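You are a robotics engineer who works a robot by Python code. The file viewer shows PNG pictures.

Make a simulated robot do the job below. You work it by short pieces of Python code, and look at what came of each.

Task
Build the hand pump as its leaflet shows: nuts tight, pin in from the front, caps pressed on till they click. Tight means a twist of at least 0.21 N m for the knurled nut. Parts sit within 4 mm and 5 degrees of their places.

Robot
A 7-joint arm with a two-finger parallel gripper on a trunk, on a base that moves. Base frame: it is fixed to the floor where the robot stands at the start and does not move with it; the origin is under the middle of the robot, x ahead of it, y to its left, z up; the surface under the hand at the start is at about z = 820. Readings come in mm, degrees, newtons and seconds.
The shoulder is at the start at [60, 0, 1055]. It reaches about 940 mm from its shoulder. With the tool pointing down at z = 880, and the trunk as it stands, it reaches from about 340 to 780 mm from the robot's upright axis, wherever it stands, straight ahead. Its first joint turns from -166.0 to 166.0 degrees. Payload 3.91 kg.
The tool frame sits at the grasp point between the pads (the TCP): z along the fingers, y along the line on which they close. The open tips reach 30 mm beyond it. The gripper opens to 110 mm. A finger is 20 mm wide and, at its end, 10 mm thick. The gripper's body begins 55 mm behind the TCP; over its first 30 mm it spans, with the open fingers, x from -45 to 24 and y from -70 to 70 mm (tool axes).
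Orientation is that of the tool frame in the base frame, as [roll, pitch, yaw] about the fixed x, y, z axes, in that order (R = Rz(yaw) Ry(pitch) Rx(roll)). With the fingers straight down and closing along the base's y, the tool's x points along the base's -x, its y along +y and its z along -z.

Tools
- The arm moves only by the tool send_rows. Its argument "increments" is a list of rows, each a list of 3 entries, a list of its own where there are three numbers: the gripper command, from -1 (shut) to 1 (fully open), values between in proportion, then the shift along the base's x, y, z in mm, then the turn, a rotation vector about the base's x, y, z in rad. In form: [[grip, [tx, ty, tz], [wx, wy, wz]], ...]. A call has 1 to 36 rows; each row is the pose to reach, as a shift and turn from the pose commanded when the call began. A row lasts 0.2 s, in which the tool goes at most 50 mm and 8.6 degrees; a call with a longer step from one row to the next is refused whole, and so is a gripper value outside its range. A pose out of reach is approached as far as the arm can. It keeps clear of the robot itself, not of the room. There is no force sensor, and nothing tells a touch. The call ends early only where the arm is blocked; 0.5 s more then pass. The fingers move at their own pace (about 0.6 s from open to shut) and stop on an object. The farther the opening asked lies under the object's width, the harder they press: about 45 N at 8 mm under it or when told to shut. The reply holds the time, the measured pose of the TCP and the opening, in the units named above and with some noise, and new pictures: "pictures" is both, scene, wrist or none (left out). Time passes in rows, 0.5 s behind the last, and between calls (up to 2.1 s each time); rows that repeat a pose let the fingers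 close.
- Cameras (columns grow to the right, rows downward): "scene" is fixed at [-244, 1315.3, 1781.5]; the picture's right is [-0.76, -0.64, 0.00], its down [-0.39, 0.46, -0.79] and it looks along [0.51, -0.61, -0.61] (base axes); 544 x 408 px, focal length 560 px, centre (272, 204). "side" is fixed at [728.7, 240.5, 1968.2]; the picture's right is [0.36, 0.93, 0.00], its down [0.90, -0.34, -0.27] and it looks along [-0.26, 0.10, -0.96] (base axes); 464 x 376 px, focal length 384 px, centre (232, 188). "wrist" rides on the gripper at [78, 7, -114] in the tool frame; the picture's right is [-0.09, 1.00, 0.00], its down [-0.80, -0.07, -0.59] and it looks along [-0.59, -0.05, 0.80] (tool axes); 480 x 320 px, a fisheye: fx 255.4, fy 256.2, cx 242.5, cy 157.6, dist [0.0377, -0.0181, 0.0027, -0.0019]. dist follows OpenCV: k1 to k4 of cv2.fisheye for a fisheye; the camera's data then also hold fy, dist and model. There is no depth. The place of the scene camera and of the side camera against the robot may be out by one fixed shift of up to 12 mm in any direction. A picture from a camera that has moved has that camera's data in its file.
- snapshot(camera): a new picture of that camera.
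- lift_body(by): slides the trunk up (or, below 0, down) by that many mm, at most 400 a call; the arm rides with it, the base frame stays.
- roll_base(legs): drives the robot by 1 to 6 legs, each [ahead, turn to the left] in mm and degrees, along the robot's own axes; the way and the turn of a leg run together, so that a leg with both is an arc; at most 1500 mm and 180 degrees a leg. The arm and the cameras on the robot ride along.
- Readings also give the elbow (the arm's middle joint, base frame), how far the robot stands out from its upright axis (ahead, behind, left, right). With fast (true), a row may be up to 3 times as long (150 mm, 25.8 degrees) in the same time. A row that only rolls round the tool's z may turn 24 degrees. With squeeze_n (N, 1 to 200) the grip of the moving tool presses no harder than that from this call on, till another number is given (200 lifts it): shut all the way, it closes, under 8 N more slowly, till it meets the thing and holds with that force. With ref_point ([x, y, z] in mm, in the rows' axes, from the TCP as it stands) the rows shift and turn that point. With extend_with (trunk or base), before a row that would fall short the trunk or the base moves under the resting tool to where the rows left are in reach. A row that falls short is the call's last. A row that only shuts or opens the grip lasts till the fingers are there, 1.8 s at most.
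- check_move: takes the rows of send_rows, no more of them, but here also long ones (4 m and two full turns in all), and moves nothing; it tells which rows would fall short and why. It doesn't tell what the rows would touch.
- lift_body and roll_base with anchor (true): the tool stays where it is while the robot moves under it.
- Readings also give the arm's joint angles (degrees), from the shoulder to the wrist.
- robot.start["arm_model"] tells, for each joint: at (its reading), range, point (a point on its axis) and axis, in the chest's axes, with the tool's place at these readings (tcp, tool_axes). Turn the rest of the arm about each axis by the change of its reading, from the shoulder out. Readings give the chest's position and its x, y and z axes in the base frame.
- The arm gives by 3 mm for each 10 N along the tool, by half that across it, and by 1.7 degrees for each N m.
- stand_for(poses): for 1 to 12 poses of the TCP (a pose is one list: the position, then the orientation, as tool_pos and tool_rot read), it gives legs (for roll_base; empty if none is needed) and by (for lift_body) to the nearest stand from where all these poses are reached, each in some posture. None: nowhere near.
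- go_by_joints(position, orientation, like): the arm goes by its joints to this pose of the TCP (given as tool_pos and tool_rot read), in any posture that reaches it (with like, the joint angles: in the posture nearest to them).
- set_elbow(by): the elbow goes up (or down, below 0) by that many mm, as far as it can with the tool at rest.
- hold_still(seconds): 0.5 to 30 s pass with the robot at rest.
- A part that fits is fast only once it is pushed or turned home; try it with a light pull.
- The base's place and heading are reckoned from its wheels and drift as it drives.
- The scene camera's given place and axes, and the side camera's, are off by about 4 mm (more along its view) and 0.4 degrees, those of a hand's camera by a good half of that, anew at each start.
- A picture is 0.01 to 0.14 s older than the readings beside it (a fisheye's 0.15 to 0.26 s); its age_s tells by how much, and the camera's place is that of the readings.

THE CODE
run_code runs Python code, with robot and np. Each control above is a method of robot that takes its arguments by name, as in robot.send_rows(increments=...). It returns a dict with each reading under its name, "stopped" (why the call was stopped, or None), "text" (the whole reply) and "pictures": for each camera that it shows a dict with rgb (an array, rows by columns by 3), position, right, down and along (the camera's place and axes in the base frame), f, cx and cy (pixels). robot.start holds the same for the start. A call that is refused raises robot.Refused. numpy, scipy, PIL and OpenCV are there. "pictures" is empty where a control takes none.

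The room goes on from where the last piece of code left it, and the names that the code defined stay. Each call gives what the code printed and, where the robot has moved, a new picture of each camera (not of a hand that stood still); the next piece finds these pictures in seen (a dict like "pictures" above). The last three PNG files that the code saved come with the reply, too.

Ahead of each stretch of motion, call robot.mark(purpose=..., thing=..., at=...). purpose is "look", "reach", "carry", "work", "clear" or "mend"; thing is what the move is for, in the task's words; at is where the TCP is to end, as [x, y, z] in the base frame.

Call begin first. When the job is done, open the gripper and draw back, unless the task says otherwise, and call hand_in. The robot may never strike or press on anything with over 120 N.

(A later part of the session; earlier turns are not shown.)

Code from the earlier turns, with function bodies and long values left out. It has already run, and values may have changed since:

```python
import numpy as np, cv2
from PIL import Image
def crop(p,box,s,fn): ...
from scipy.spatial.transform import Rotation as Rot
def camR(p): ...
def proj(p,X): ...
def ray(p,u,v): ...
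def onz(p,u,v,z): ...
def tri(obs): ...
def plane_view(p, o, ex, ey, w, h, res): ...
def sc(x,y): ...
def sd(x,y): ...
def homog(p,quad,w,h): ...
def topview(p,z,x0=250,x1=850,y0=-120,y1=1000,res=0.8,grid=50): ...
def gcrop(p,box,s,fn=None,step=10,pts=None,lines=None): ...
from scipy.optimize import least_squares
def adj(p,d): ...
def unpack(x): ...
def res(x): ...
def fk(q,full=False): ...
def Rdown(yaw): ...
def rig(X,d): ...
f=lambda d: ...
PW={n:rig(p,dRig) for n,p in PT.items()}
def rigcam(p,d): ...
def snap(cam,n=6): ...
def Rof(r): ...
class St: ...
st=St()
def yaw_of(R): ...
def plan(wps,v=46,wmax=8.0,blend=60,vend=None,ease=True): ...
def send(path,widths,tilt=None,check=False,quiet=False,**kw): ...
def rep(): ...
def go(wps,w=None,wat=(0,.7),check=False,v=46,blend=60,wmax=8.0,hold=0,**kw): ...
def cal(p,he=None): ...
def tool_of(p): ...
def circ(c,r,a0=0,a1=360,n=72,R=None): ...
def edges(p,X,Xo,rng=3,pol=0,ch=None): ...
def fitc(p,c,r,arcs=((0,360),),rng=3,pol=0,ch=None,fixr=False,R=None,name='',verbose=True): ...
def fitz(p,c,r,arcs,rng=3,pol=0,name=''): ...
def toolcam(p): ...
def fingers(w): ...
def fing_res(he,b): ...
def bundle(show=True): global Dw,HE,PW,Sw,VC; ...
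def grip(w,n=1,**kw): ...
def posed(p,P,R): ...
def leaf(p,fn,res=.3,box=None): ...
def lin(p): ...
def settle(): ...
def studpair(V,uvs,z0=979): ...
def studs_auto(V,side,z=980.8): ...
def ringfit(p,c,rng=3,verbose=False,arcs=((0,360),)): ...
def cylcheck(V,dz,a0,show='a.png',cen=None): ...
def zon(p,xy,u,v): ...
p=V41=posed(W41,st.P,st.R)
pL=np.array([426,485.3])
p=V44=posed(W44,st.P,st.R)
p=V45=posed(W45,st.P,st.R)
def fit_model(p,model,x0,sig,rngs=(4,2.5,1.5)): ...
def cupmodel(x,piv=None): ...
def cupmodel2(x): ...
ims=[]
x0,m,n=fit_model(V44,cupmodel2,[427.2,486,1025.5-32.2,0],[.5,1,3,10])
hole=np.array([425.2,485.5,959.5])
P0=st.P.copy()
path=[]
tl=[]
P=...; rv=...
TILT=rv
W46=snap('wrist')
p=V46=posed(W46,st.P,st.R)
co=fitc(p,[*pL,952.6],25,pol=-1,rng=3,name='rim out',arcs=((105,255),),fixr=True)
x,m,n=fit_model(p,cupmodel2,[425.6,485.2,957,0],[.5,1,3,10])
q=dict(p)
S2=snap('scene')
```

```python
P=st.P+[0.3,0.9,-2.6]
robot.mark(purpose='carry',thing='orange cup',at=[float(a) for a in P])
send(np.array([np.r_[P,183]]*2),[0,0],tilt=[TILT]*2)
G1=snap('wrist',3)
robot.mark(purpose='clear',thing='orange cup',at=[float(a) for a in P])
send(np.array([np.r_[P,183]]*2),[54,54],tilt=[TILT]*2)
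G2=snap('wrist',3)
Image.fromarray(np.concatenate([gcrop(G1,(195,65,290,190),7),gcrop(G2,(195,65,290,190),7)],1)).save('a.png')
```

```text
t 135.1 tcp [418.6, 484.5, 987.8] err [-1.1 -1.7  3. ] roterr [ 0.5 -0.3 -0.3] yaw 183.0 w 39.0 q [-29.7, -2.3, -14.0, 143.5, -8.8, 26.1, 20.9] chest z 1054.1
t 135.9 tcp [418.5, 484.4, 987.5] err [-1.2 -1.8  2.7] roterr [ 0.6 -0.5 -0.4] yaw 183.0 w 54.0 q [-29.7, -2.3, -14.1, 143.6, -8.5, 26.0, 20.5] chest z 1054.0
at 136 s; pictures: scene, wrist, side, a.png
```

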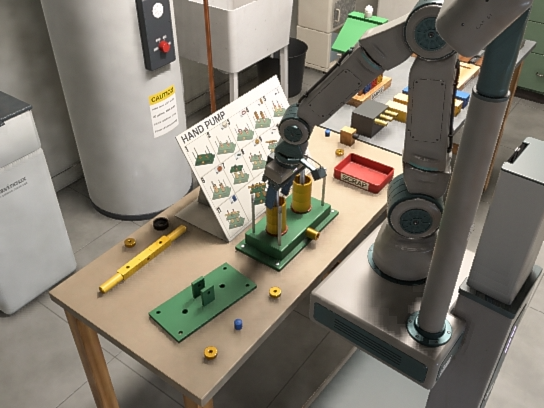

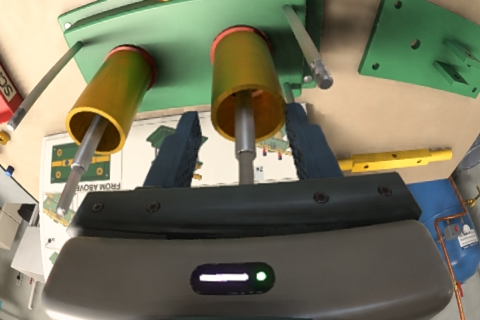

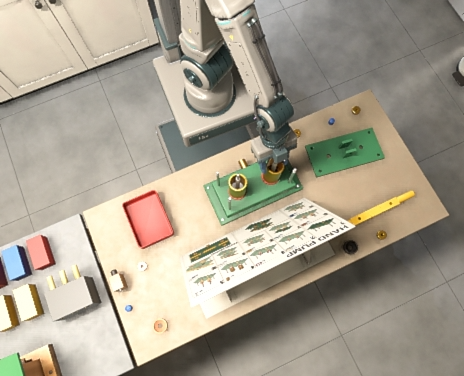

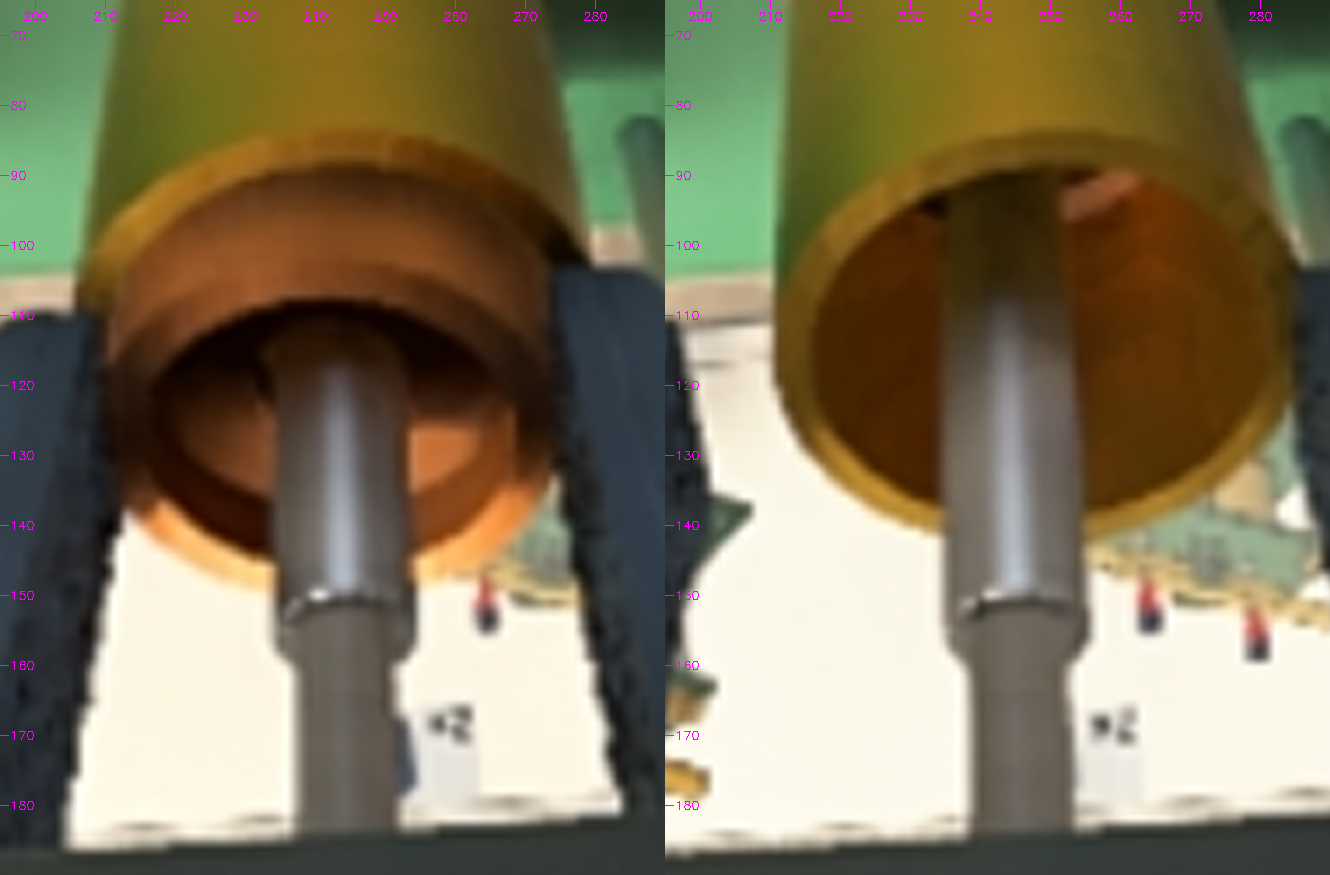

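```python
robot.mark(purpose='clear',thing='orange cup',at=[425.5,486,1075])
P0=st.P.copy(); path=[];tl=[]
for dz_,f_ in ((5,1),(20,.8),(48,.4),(75,.1),(90,0)):
    path.append([P0[0]+5.5*(1-f_),P0[1],P0[2]+dz_,183]); tl.append(TILT*f_)
send(np.array(path),[54]*5,tilt=tl)
W47=snap('wrist'); p=V47=posed(W47,st.P,st.R)
co=fitc(p,[*pL,952.6],25,pol=-1,rng=3,name='rim out',arcs=((105,255),),fixr=True)
q=dict(p); q['rgb']=(255*(p['rgb']/255.)**.7).astype(np.uint8)
gcrop(q,(100,20,300,160),7,'a.png',lines=[circ(*co),circ([*co[0][:2],870.2],28),circ([*co[0][:2],903.5],20.4)])
D2=snap('side'); gcrop(D2,(215,150,300,205),14,'b.png');
```

```text
t 137.5 tcp [423.5, 483.8, 1075.1] err [-1.7 -2.4  0.3] roterr [ 0.1  0.  -0.3] yaw 183.0 w 53.9 q [-28.9, -4.7, -15.2, 127.3, -1.4, 57.1, 12.4] chest z 1054.0
rim out c [426.05 484.77 952.6 ] r 25 n 31 med 0.1
at 137 s; pictures: scene, wrist, side, a.png, b.png
```

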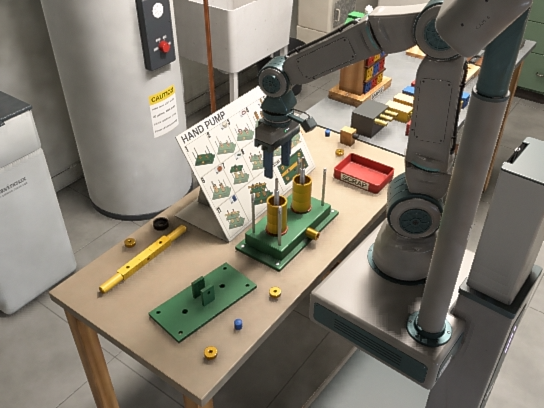

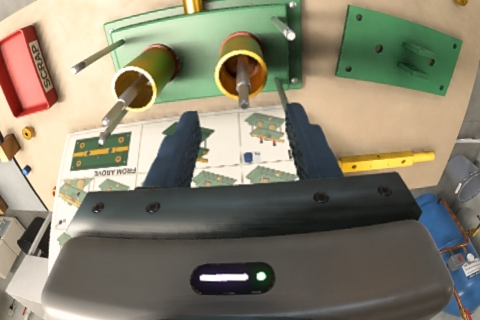

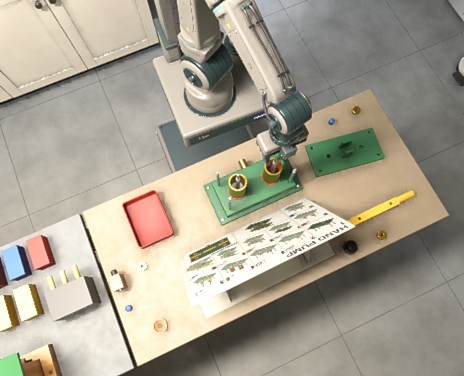

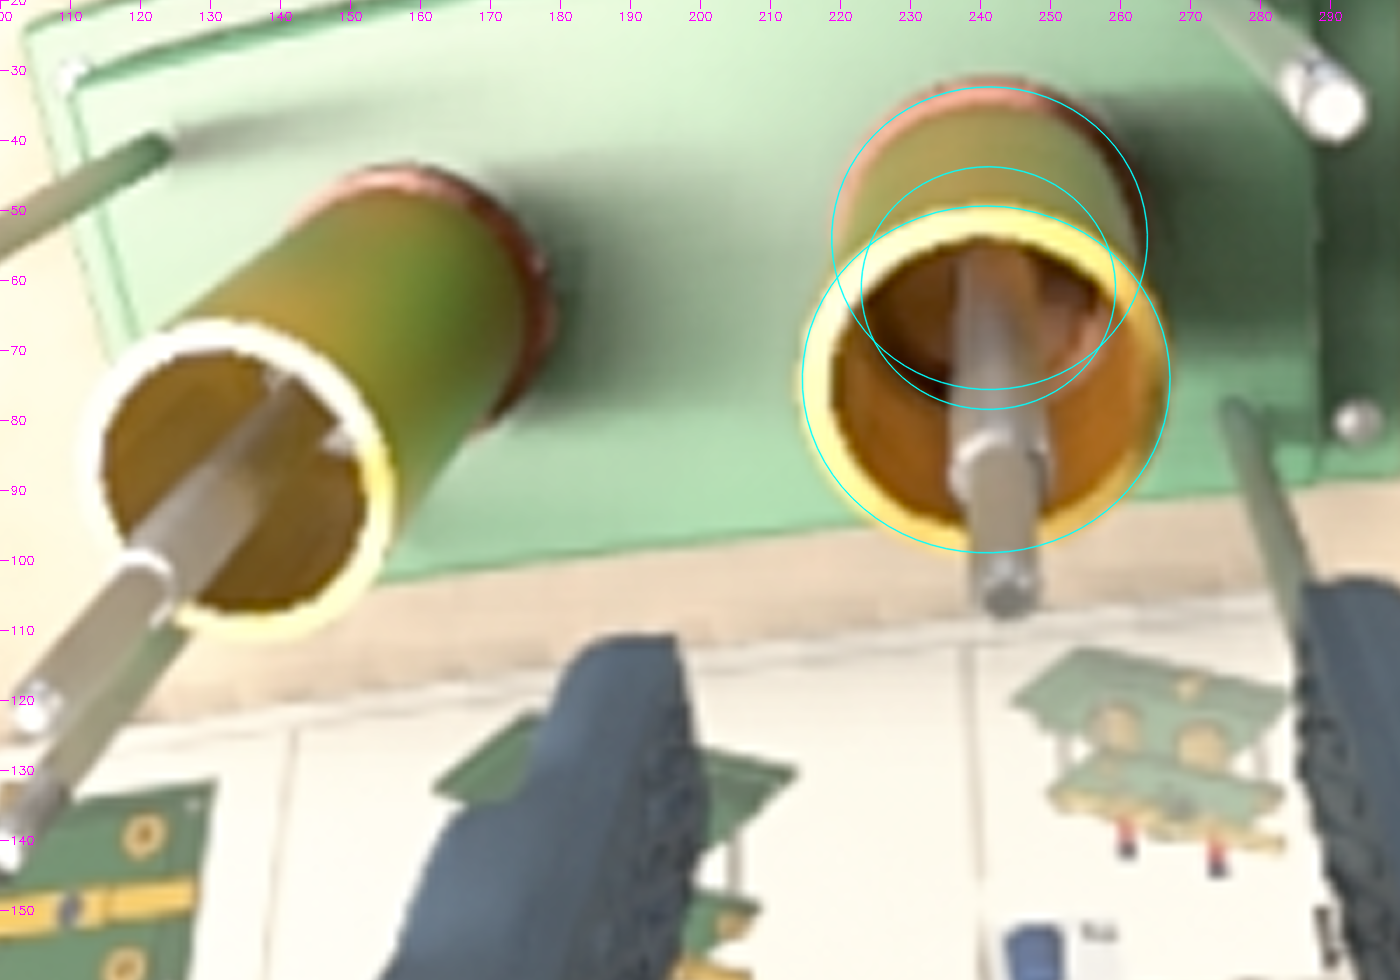

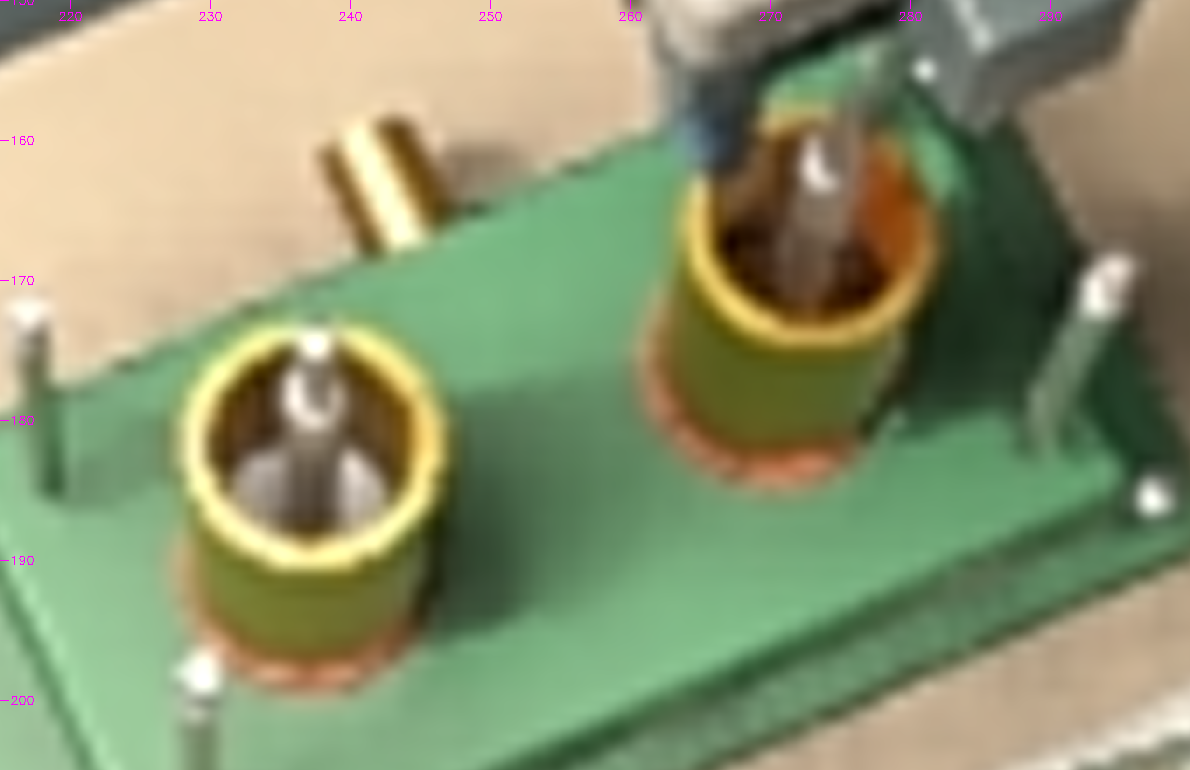

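```python
c=np.array([708,35,832.3])
robot.mark(purpose='reach',thing='second orange cup',at=[708,35,895])
wp=[([440,330,1078],183),([520,85,1040],183),([c[0]-6,c[1],945],183),([c[0],c[1],895],183)]
go(wp,check=True)
go(wp,w=58,blend=[40,70,35],hold=2)
W48=snap('wrist'); p=V48=posed(W48,st.P,st.R)
ci=fitc(p,c,16.15,pol=1,rng=6,name='in',ch=(1,0,0)); co=fitc(p,ci[0],20.4,rng=2,name='out',pol=-1,ch=(1,0,-1))
gcrop(p,(0,0,480,200),3,'a.png',pts=list(PW.values()),step=20,lines=[circ(*ci),circ(*co)]);
```

```text
every row is in reach
t 141.3 tcp [707.8, 32.3, 894.4] err [-0.2 -2.7 -0.6] roterr [ 0.1  0.  -0.3] yaw 183.0 w 58.0 q [22.7, 68.3, -29.7, 42.8, 28.7, 73.9, -45.5] chest z 1053.6
in c [707.4   32.68 832.3 ] r 16.25 n 53 med 0.11
out c [706.81  32.81 832.3 ] r 20.75 n 43 med 0.13
at 141 s; pictures: scene, wrist, side, a.png
```

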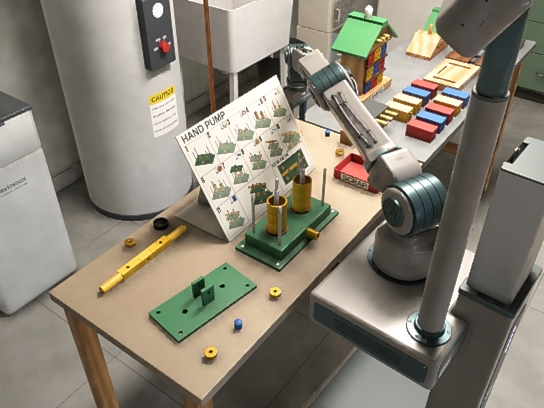

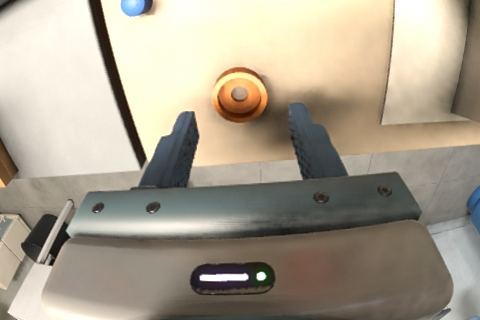

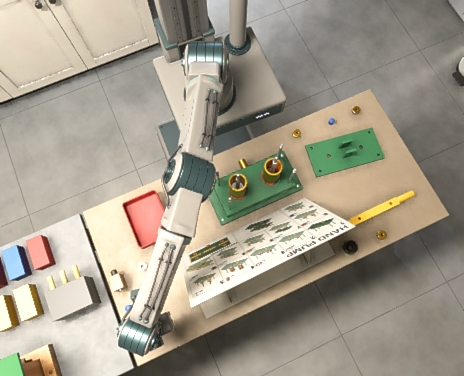

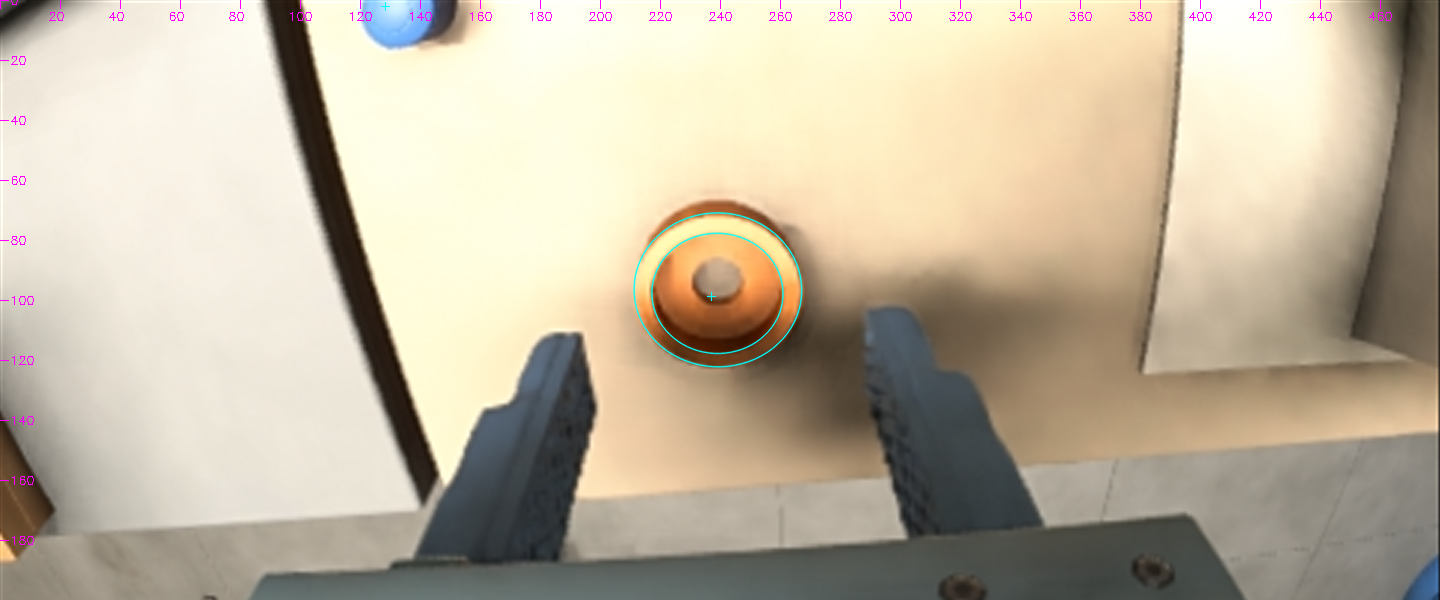

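```python
g=[707.2,32.9,853.5]
robot.mark(purpose='reach',thing='second orange cup',at=g)
go([([g[0],g[1],878],None),(g,183)],w=53,v=18,blend=10)
grip(0,squeeze_n=16)
G=snap('wrist',4); Vg=posed(G,st.P,st.R)
ci=fitc(Vg,[*g[:2],832.3],16.2,pol=1,rng=4,name='in',ch=(1,0,0))
gcrop(Vg,(190,70,300,170),6,'b.png',lines=[circ(*ci)])
cupoff=ci[0][:2]-st.P[:2]; pR=np.array([431.9,375.6]); t=pR-cupoff
if 36<st.last['gripper_width']<43:
    robot.mark(purpose='carry',thing='second orange cup',at=[float(t[0]),float(t[1]),985])
    go([([st.P[0]-4,st.P[1]+2,930],183),([520,85,1045],183),([*t,1095],183),([*t,1061],183)],blend=[40,70,18],hold=3)
    W49=snap('wrist'); p=V49=posed(W49,st.P,st.R)
    co=fitc(p,[*pR,952.6],25,pol=-1,rng=3,name='rim out',arcs=((105,255),),fixr=True)
    ci=fitc(p,[*pR,st.P[2]-21.2],16.2,pol=1,rng=3,name='cup in',ch=(1,0,0))
    gcrop(p,(190,40,300,170),8,'a.png',lines=[circ(*co),circ(*ci),circ([*co[0][:2],987],6),circ([*co[0][:2],1020.5],3)]);
```

```text
t 142.9 tcp [706.5, 31.8, 853.8] err [-0.7 -1.1  0.3] roterr [ 0.1  0.1 -0.3] yaw 183.0 w 55.1 q [22.9, 71.0, -28.7, 43.9, 28.9, 70.1, -45.9] chest z 1053.6
t 145.0 tcp [707.5, 31.6, 854.2] err [ 0.3 -1.3  0.7] roterr [ 0.1  0.1 -0.3] yaw 183.0 w 40.0 q [22.8, 71.0, -28.6, 43.9, 28.9, 70.1, -45.8] chest z 1053.6
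in c [707.26  32.86 832.3 ] r 16.23 n 58 med 0.09
t 149.1 tcp [431.0, 372.7, 1060.6] err [-0.8 -2.9 -0.4] roterr [ 0.1  0.1 -0.3] yaw 183.0 w 40.0 q [-24.7, -3.8, -30.5, 128.6, -2.2, 54.7, -6.6] chest z 1054.3
rim out c [431.45 376.12 952.6 ] r 25 n 31 med 0.12
cup in c [ 431.77  375.59 1039.8 ] r 16.23 n 62 med 0.12
at 149 s; pictures: scene, wrist, side, b.png, a.png
```

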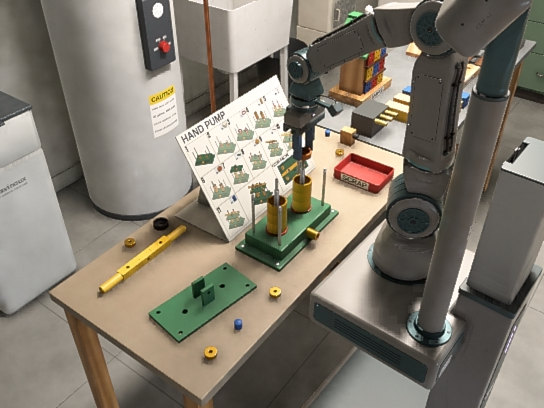

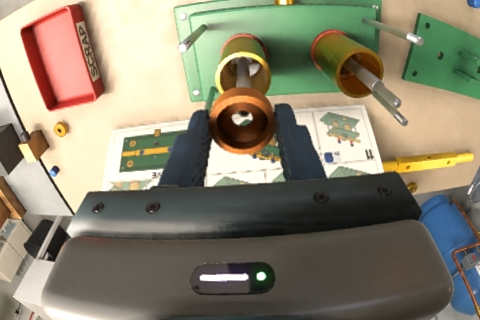

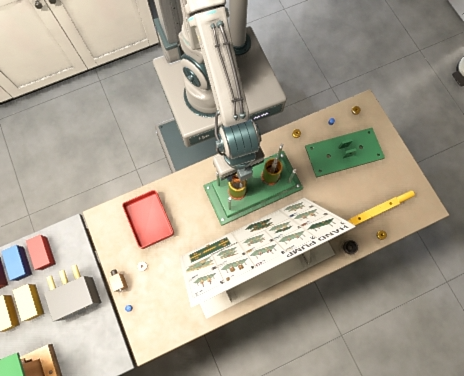

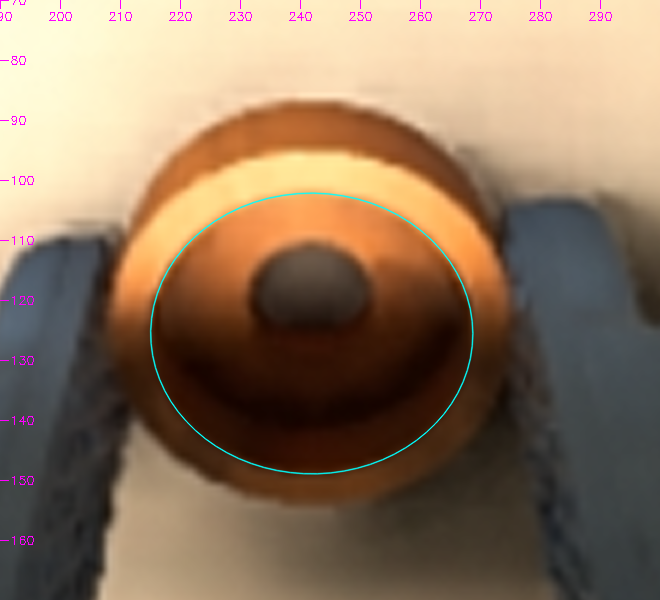

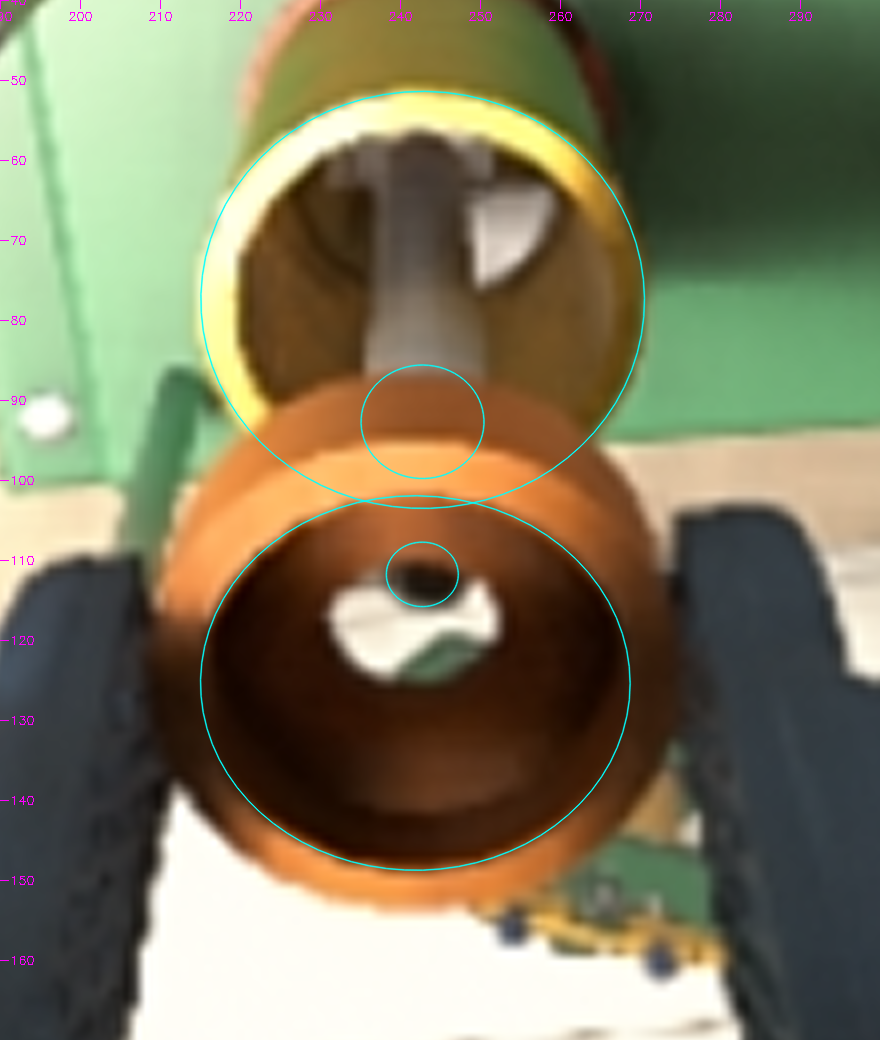

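```python
tg=st.P[:2]+[-0.2,0.4]
go([([*tg,1057],183),([*tg,1024],183)],v=10,blend=2,hold=3)
W50=snap('wrist'); p=V50=posed(W50,st.P,st.R)
co=fitc(p,[*pR,952.6],25,pol=-1,rng=3,name='rim out',arcs=((105,255),),fixr=True)
ci=fitc(p,[*pR,st.P[2]-21.2],16.2,pol=1,rng=3,name='cup in',ch=(1,0,0))
q=dict(p); q['rgb']=(255*(p['rgb']/255.)**.7).astype(np.uint8)
c=ci[0][:2]
gcrop(q,(200,55,285,165),11,'a.png',lines=[circ(*co),circ([*c,1020.5],2.5),circ([*c,st.P[2]-29.2],6.6)])
fitc(p,[393.9,330.5,980.8],3.05,rng=5,name='stFR',fixr=True); fitc(p,[383.5,525,980.8],3.05,rng=5,name='stFL',fixr=True);
```

```text
t 151.0 tcp [430.6, 374.3, 1023.8] err [-1.  -1.7 -0.2] roterr [ 0.1  0.1 -0.3] yaw 183.0 w 40.0 q [-24.1, -0.1, -30.8, 132.2, 0.1, 47.9, -9.0] chest z 1054.3
rim out c [431.99 375.59 952.6 ] r 25 n 29 med 0.11
cup in c [ 431.57  376.   1002.8 ] r 16.25 n 61 med 0.11
stFR c [394.48 330.89 980.8 ] r 3.05 n 73 med 0.13
stFL c [383.8  526.06 980.8 ] r 3.05 n 70 med 0.25
at 151 s; pictures: scene, wrist, side, a.png
```

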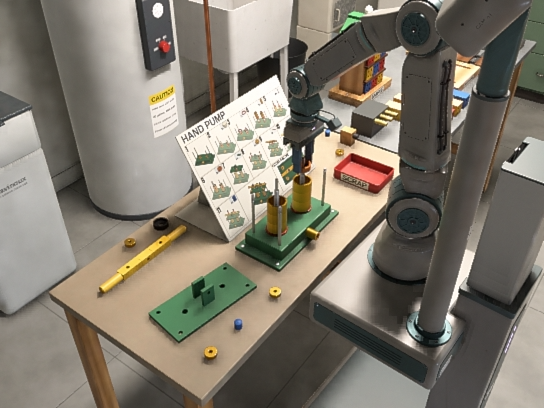

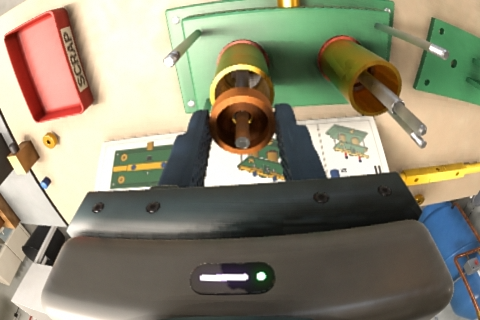

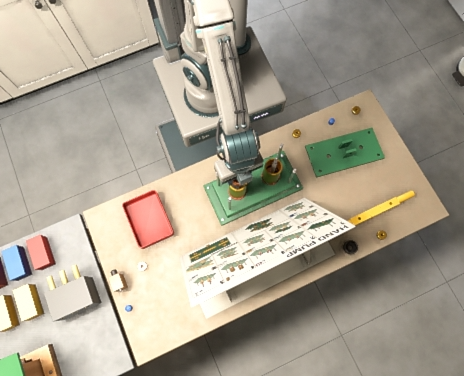

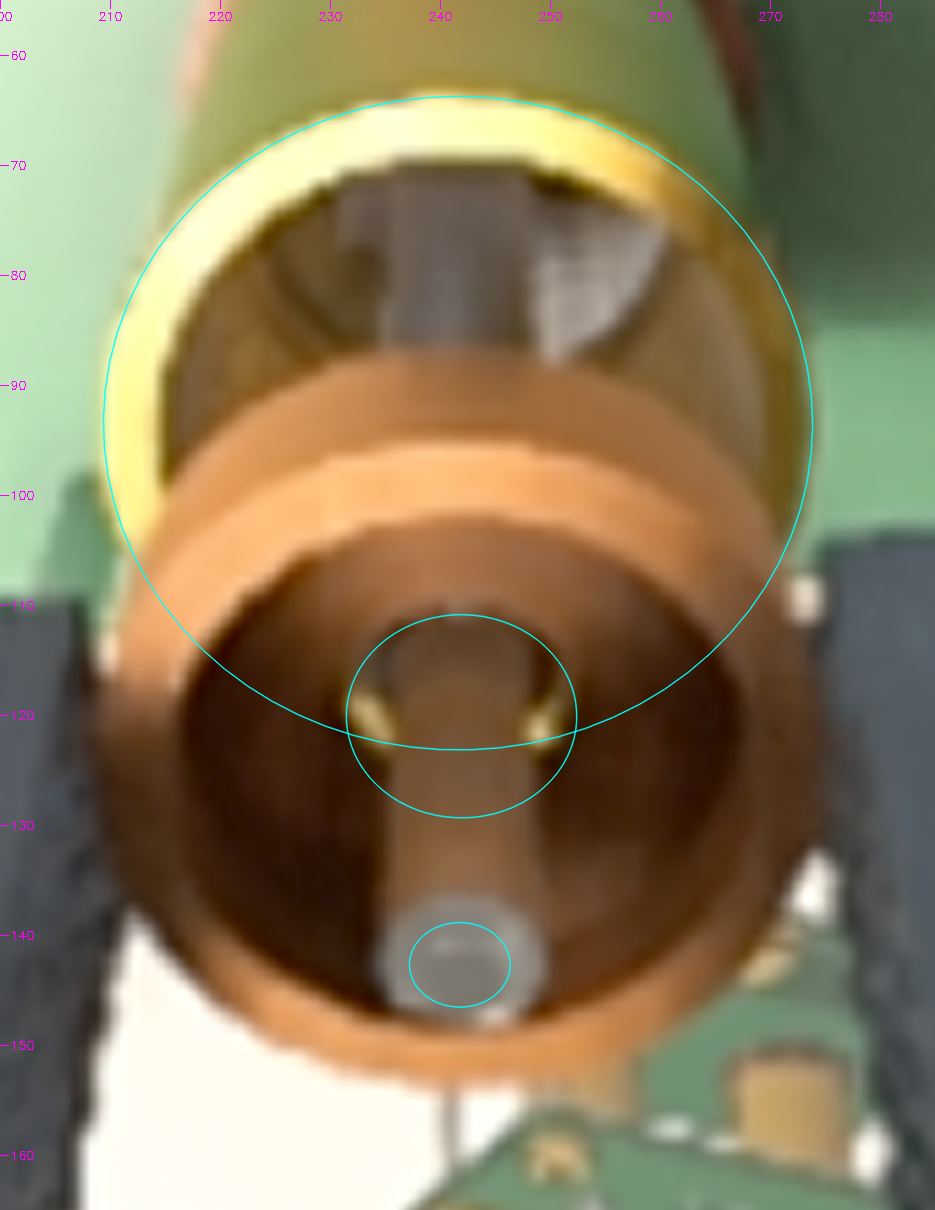

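```python
tg=st.P[:2]+[0.15,0]
path=np.array([[*tg,z,183] for z in (1022,1020,1018,1015,1009,1001,994,990,989.5,989.5,989.5)])
send(path,[0]*len(path))
W51=snap('wrist'); p=V51=posed(W51,st.P,st.R)
co=fitc(p,[*pR,952.6],25,pol=-1,rng=3,name='rim out',arcs=((105,255),),fixr=True)
x,m,n=fit_model(p,cupmodel2,[*c,st.P[2]-31.2,0],[.5,1,3,10]); print(x,m)
q=dict(p); q['rgb']=(255*(p['rgb']/255.)**.7).astype(np.uint8)
gcrop(q,(195,65,290,190),9,'a.png',lines=[circ(*co)]+[m[0] for m in cupmodel2(x)]);
```

```text
t 153.3 tcp [430.7, 375.2, 989.6] err [-1.1 -0.8  0.1] roterr [ 0.1  0.1 -0.3] yaw 183.0 w 40.0 q [-23.2, 4.3, -30.7, 135.0, 3.4, 41.4, -12.2] chest z 1054.3
rim out c [432.49 374.84 952.6 ] r 25 n 23 med 0.14
[429.82 376.11 960.86   2.25] 0.21305519194941164
at 153 s; pictures: scene, wrist, side, a.png
```

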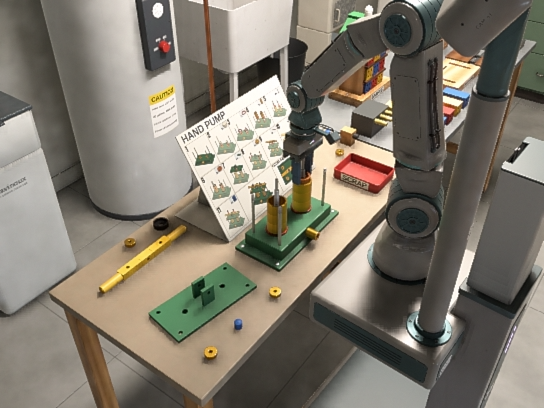

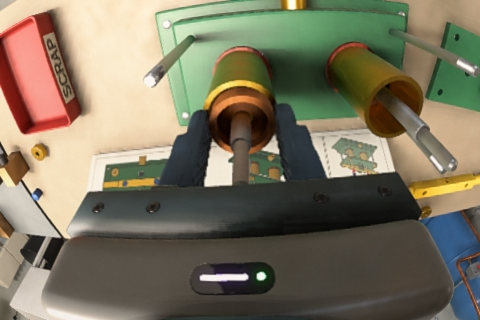

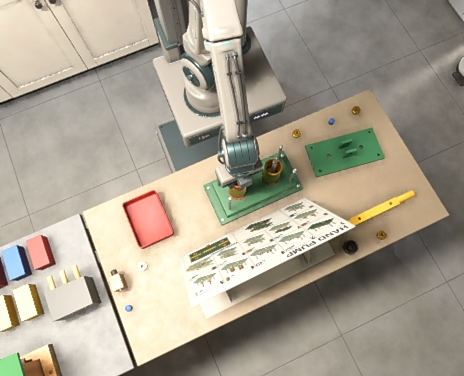

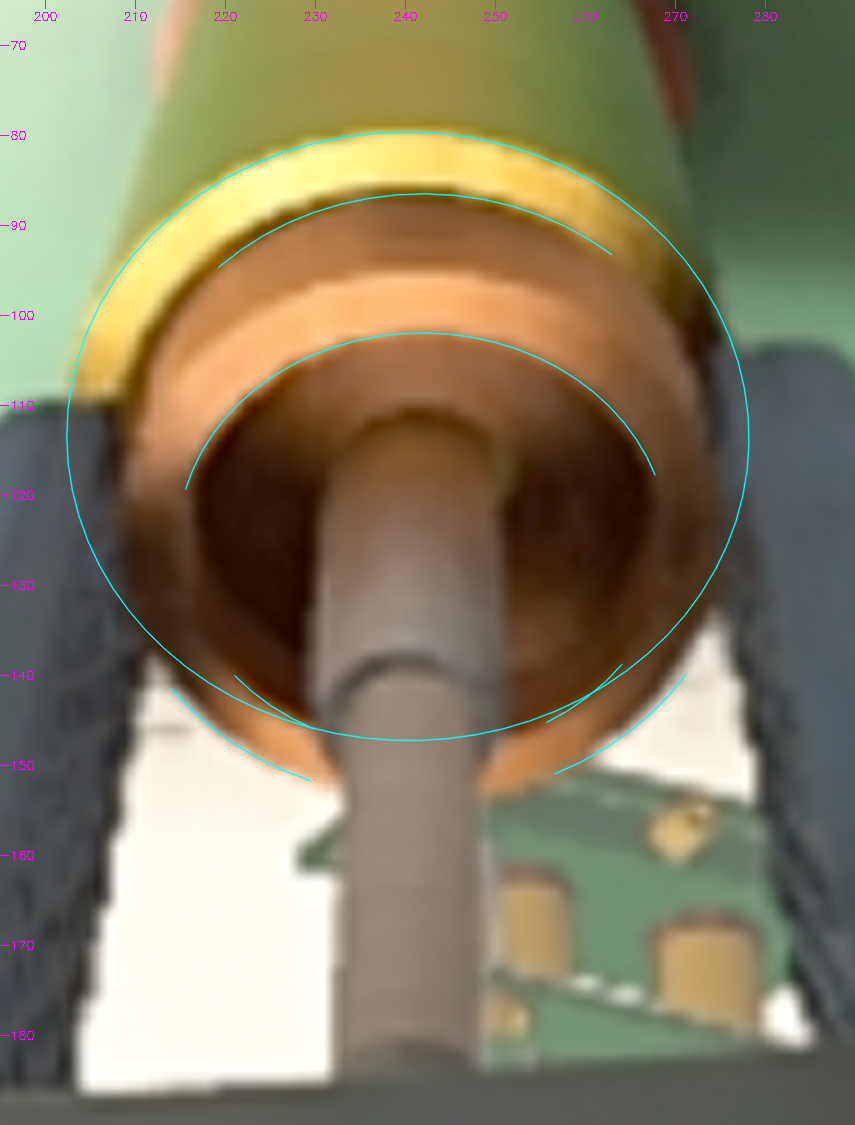

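```python
tg=st.P[:2]+[0.1,-0.8]
go([([*tg,986.3],183)],hold=1)
robot.mark(purpose='clear',thing='second orange cup',at=[float(a) for a in st.P])
grip(54,2)
G2=snap('wrist',3); crop(G2,(195,65,290,190),5,'b.png')
robot.mark(purpose='clear',thing='second orange cup',at=[float(st.P[0]),float(st.P[1]),1075])
go([([*tg,1075],183)],v=40,hold=2)
W52=snap('wrist'); p=V52=posed(W52,st.P,st.R)
q=dict(p); q['rgb']=(255*(p['rgb']/255.)**.7).astype(np.uint8)
co=fitc(p,[*pR,954.3],25,pol=-1,rng=3,name='rim out',arcs=((105,255),),fixr=True)
gcrop(q,(175,10,425,150),5.6,'a.png',lines=[circ(*co),circ([*co[0][:2],903.5],20.4)]);
```

```text
t 153.9 tcp [430.5, 374.3, 988.1] err [-1.4 -0.9  1.8] roterr [ 0.1  0.1 -0.3] yaw 183.0 w 40.0 q [-23.0, 4.8, -30.7, 135.0, 3.9, 41.0, -12.9] chest z 1054.3
t 154.6 tcp [431.0, 373.1, 987.1] err [-0.9 -2.1  0.8] roterr [ 0.1  0.1 -0.3] yaw 183.0 w 53.6 q [-22.9, 4.7, -30.8, 135.1, 3.8, 40.9, -12.9] chest z 1054.3
t 155.9 tcp [430.4, 373.8, 1076.5] err [-1.5 -1.4  1.5] roterr [ 0.1  0.  -0.3] yaw 183.0 w 53.6 q [-23.9, -5.4, -28.8, 127.2, -3.0, 57.4, -5.5] chest z 1054.3
rim out c [431.38 374.31 954.3 ] r 25 n 31 med 0.08
at 156 s; pictures: scene, wrist, side, b.png, a.png
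```

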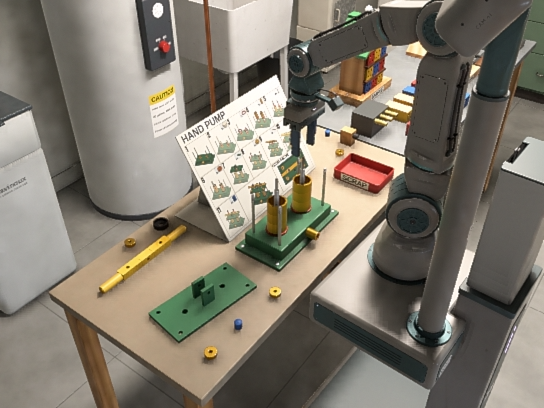

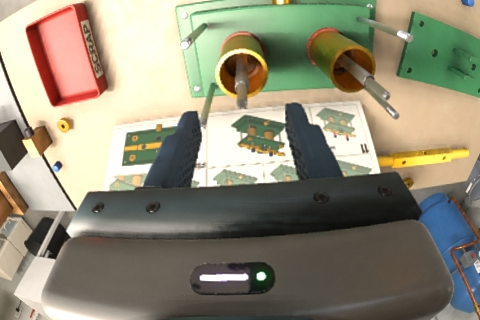

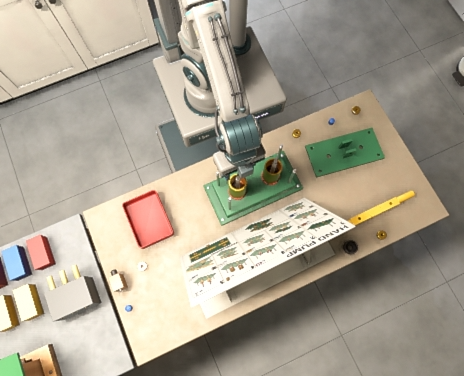

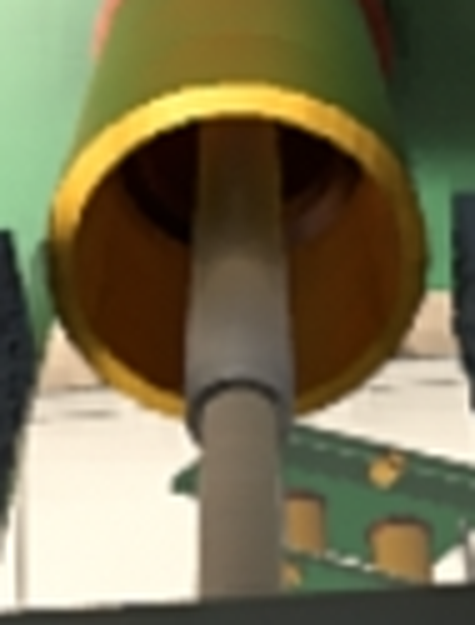

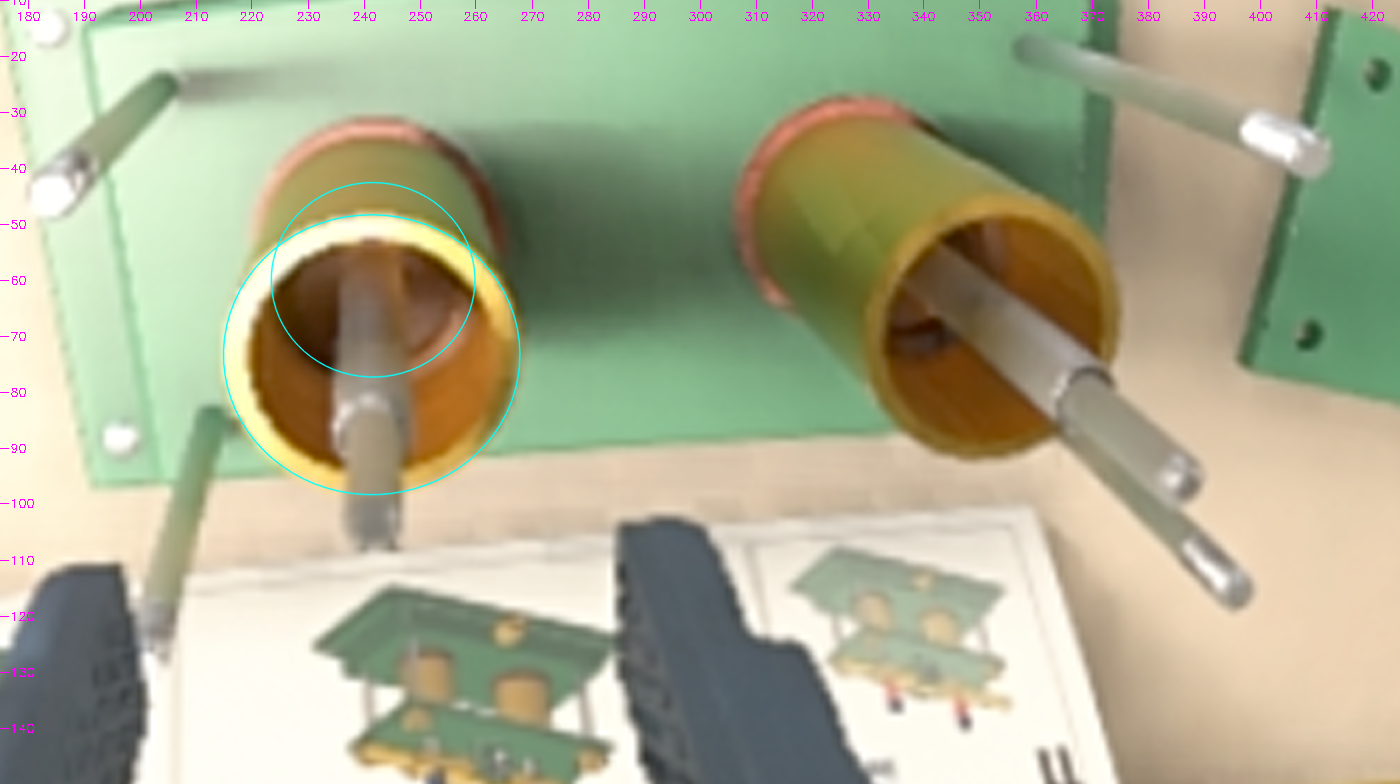

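```python
def rodmodel(x,az):
    # x: shoulder centre xy, tip centre xy ; silhouettes seen from azimuth az
    n=np.array([-np.sin(az),np.cos(az),0]); L=[]
    ax=lambda z:np.array([x[0]+(x[2]-x[0])*(z-987)/33.5,x[1]+(x[3]-x[1])*(z-987)/33.5,z])
    for r_,z0,z1 in((6,957,984),(4,995,1015)):
        for s_ in(-1,1):
            X=np.array([ax(z)+s_*r_*n for z in np.linspace(z0,z1,10)]); L.append((X,X+s_*.5*n,0,None))
    return L
ims=[]
for nm,V,cs in (('V47',V47,(pL,pR)),('V52',V52,(pR,pL)),('V50',V50,(pL,)),('V51',V51,(pL,)),('V41',V41,(pR,))):
    for c in cs:
        az=np.arctan2(*(c-V['position'][:2])[::-1]); a=np.degrees(az)+180
        rim=fitc(V,[*c,954.3],21.2,pol=1,rng=3,arcs=((a-110,a+110),),fixr=True,verbose=False)
        x,m,n=fit_model(V,lambda x:rodmodel(x,az),[*rim[0][:2],*rim[0][:2]],[3,3,3,3],rngs=(3.5,2,1.5))
        nv=np.array([-np.sin(az),np.cos(az)])
        print(nm,'rim',rim[0][:2],'normal',nv,'shoulder off',((x[:2]-rim[0][:2])@nv).round(2),'tip off',((x[2:]-rim[0][:2])@nv).round(2),'med',m.round(2))
for nm,V in (('V47',V47),('V52',V52)):
    for k,c in dict(FR=[393.9,330.5],FL=[383.5,525.3],BR=[473,335],BL=[463,530]).items():
        try: fitc(V,[*c,980.8],3.2,rng=3,name=nm+k,fixr=True)
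        except Exception as e: pass
Image.fromarray(np.concatenate([gcrop(V47,(220,65,265,115),14),gcrop(V52,(220,65,265,115),14)],1)).save('a.png')
```

```text
V47 rim [426.06 484.87] normal [0.05 1.  ] shoulder off 1.94 tip off 2.51 med 0.15
V47 rim [432.63 374.39] normal [0.81 0.59] shoulder off 0.74 tip off 1.3 med 0.13
V52 rim [431.75 374.54] normal [0.04 1.  ] shoulder off 0.16 tip off 0.41 med 0.13
V52 rim [425.27 483.9 ] normal [-0.83  0.55] shoulder off 1.19 tip off 1.16 med 0.06
V50 rim [425.28 485.16] normal [-0.83  0.56] shoulder off 1.33 tip off 1.48 med 0.04
V51 rim [425.58 484.27] normal [-0.83  0.56] shoulder off 1.3 tip off 1.38 med 0.06
V41 rim [431.82 374.35] normal [0.81 0.59] shoulder off 0.23 tip off 0.16 med 0.09
V47FR c [395.79 328.63 980.8 ] r 3.2 n 73 med 0.14
V47FL c [383.97 526.2  980.8 ] r 3.2 n 70 med 0.11
V47BR c [476.13 333.43 980.8 ] r 3.2 n 73 med 0.15
V47BL c [460.36 527.31 980.8 ] r 3.2 n 37 med 0.25
V52FR c [394.83 329.68 980.8 ] r 3.2 n 73 med 0.24
V52FL c [383.2  524.97 980.8 ] r 3.2 n 65 med 0.3
V52BR c [474.79 334.13 980.8 ] r 3.2 n 34 med 0.25
V52BL c [462.6  529.53 980.8 ] r 3.2 n 71 med 0.09
at 156 s; pictures: a.png
```

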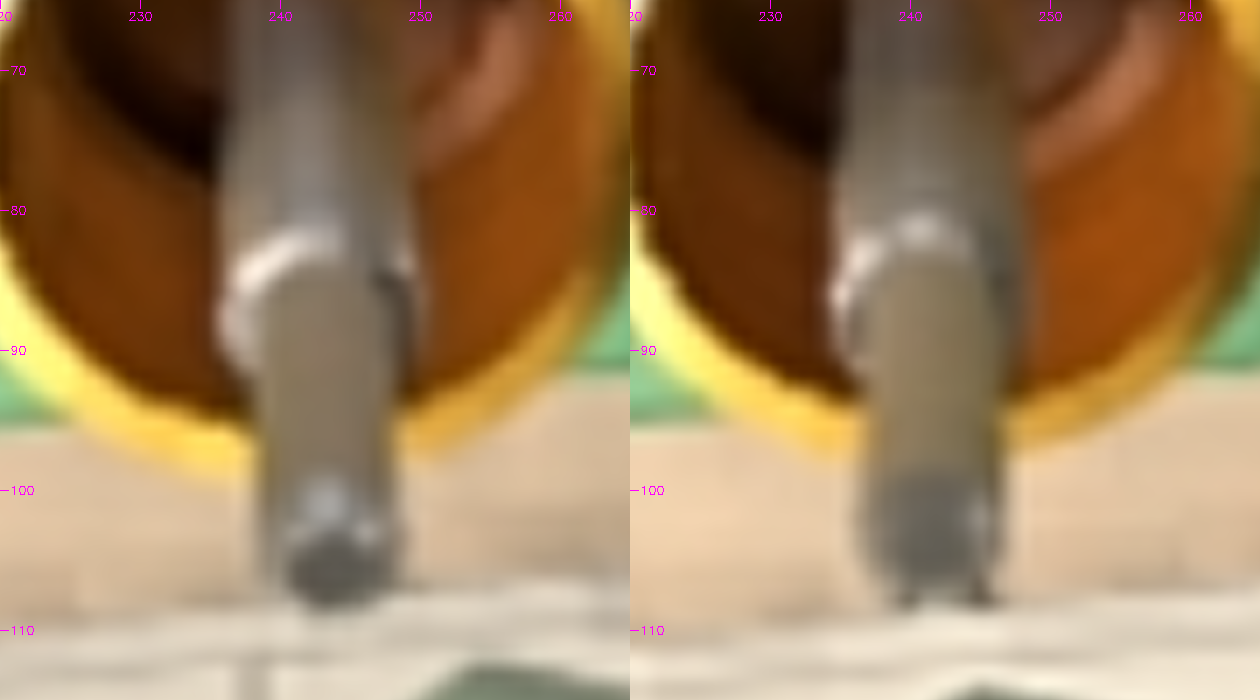

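```python
robot.mark(purpose='reach',thing='top plate',at=[426.5,746.5,925])
go([([428,560,1075],None),([426.5,746.5,1010],84.3),([426.5,746.5,925],84.3)],w=56,blend=[60,60],hold=3)
W53=snap('wrist'); p=V53=posed(W53,st.P,st.R)
hL=fitc(p,[432,801,828.3],6.6,pol=1,rng=5,name='hole L')
gcrop(p,(0,0,480,200),3,'a.png',pts=list(PW.values()),step=20,lines=[circ(*hL)]); gcrop(p,(185,0,300,190),6,'b.png');
```

```text
t 159.8 tcp [427.1, 743.7, 924.4] err [ 0.6 -2.8 -0.6] roterr [-0.4  0.  -0.2] yaw 84.3 w 56.2 q [-51.5, 27.7, -6.4, 112.6, 4.1, 40.2, 139.0] chest z 1054.1
hole L c [430.22 801.21 828.3 ] r 7.07 n 68 med 0.07
at 160 s; pictures: scene, wrist, side, a.png, b.png
```

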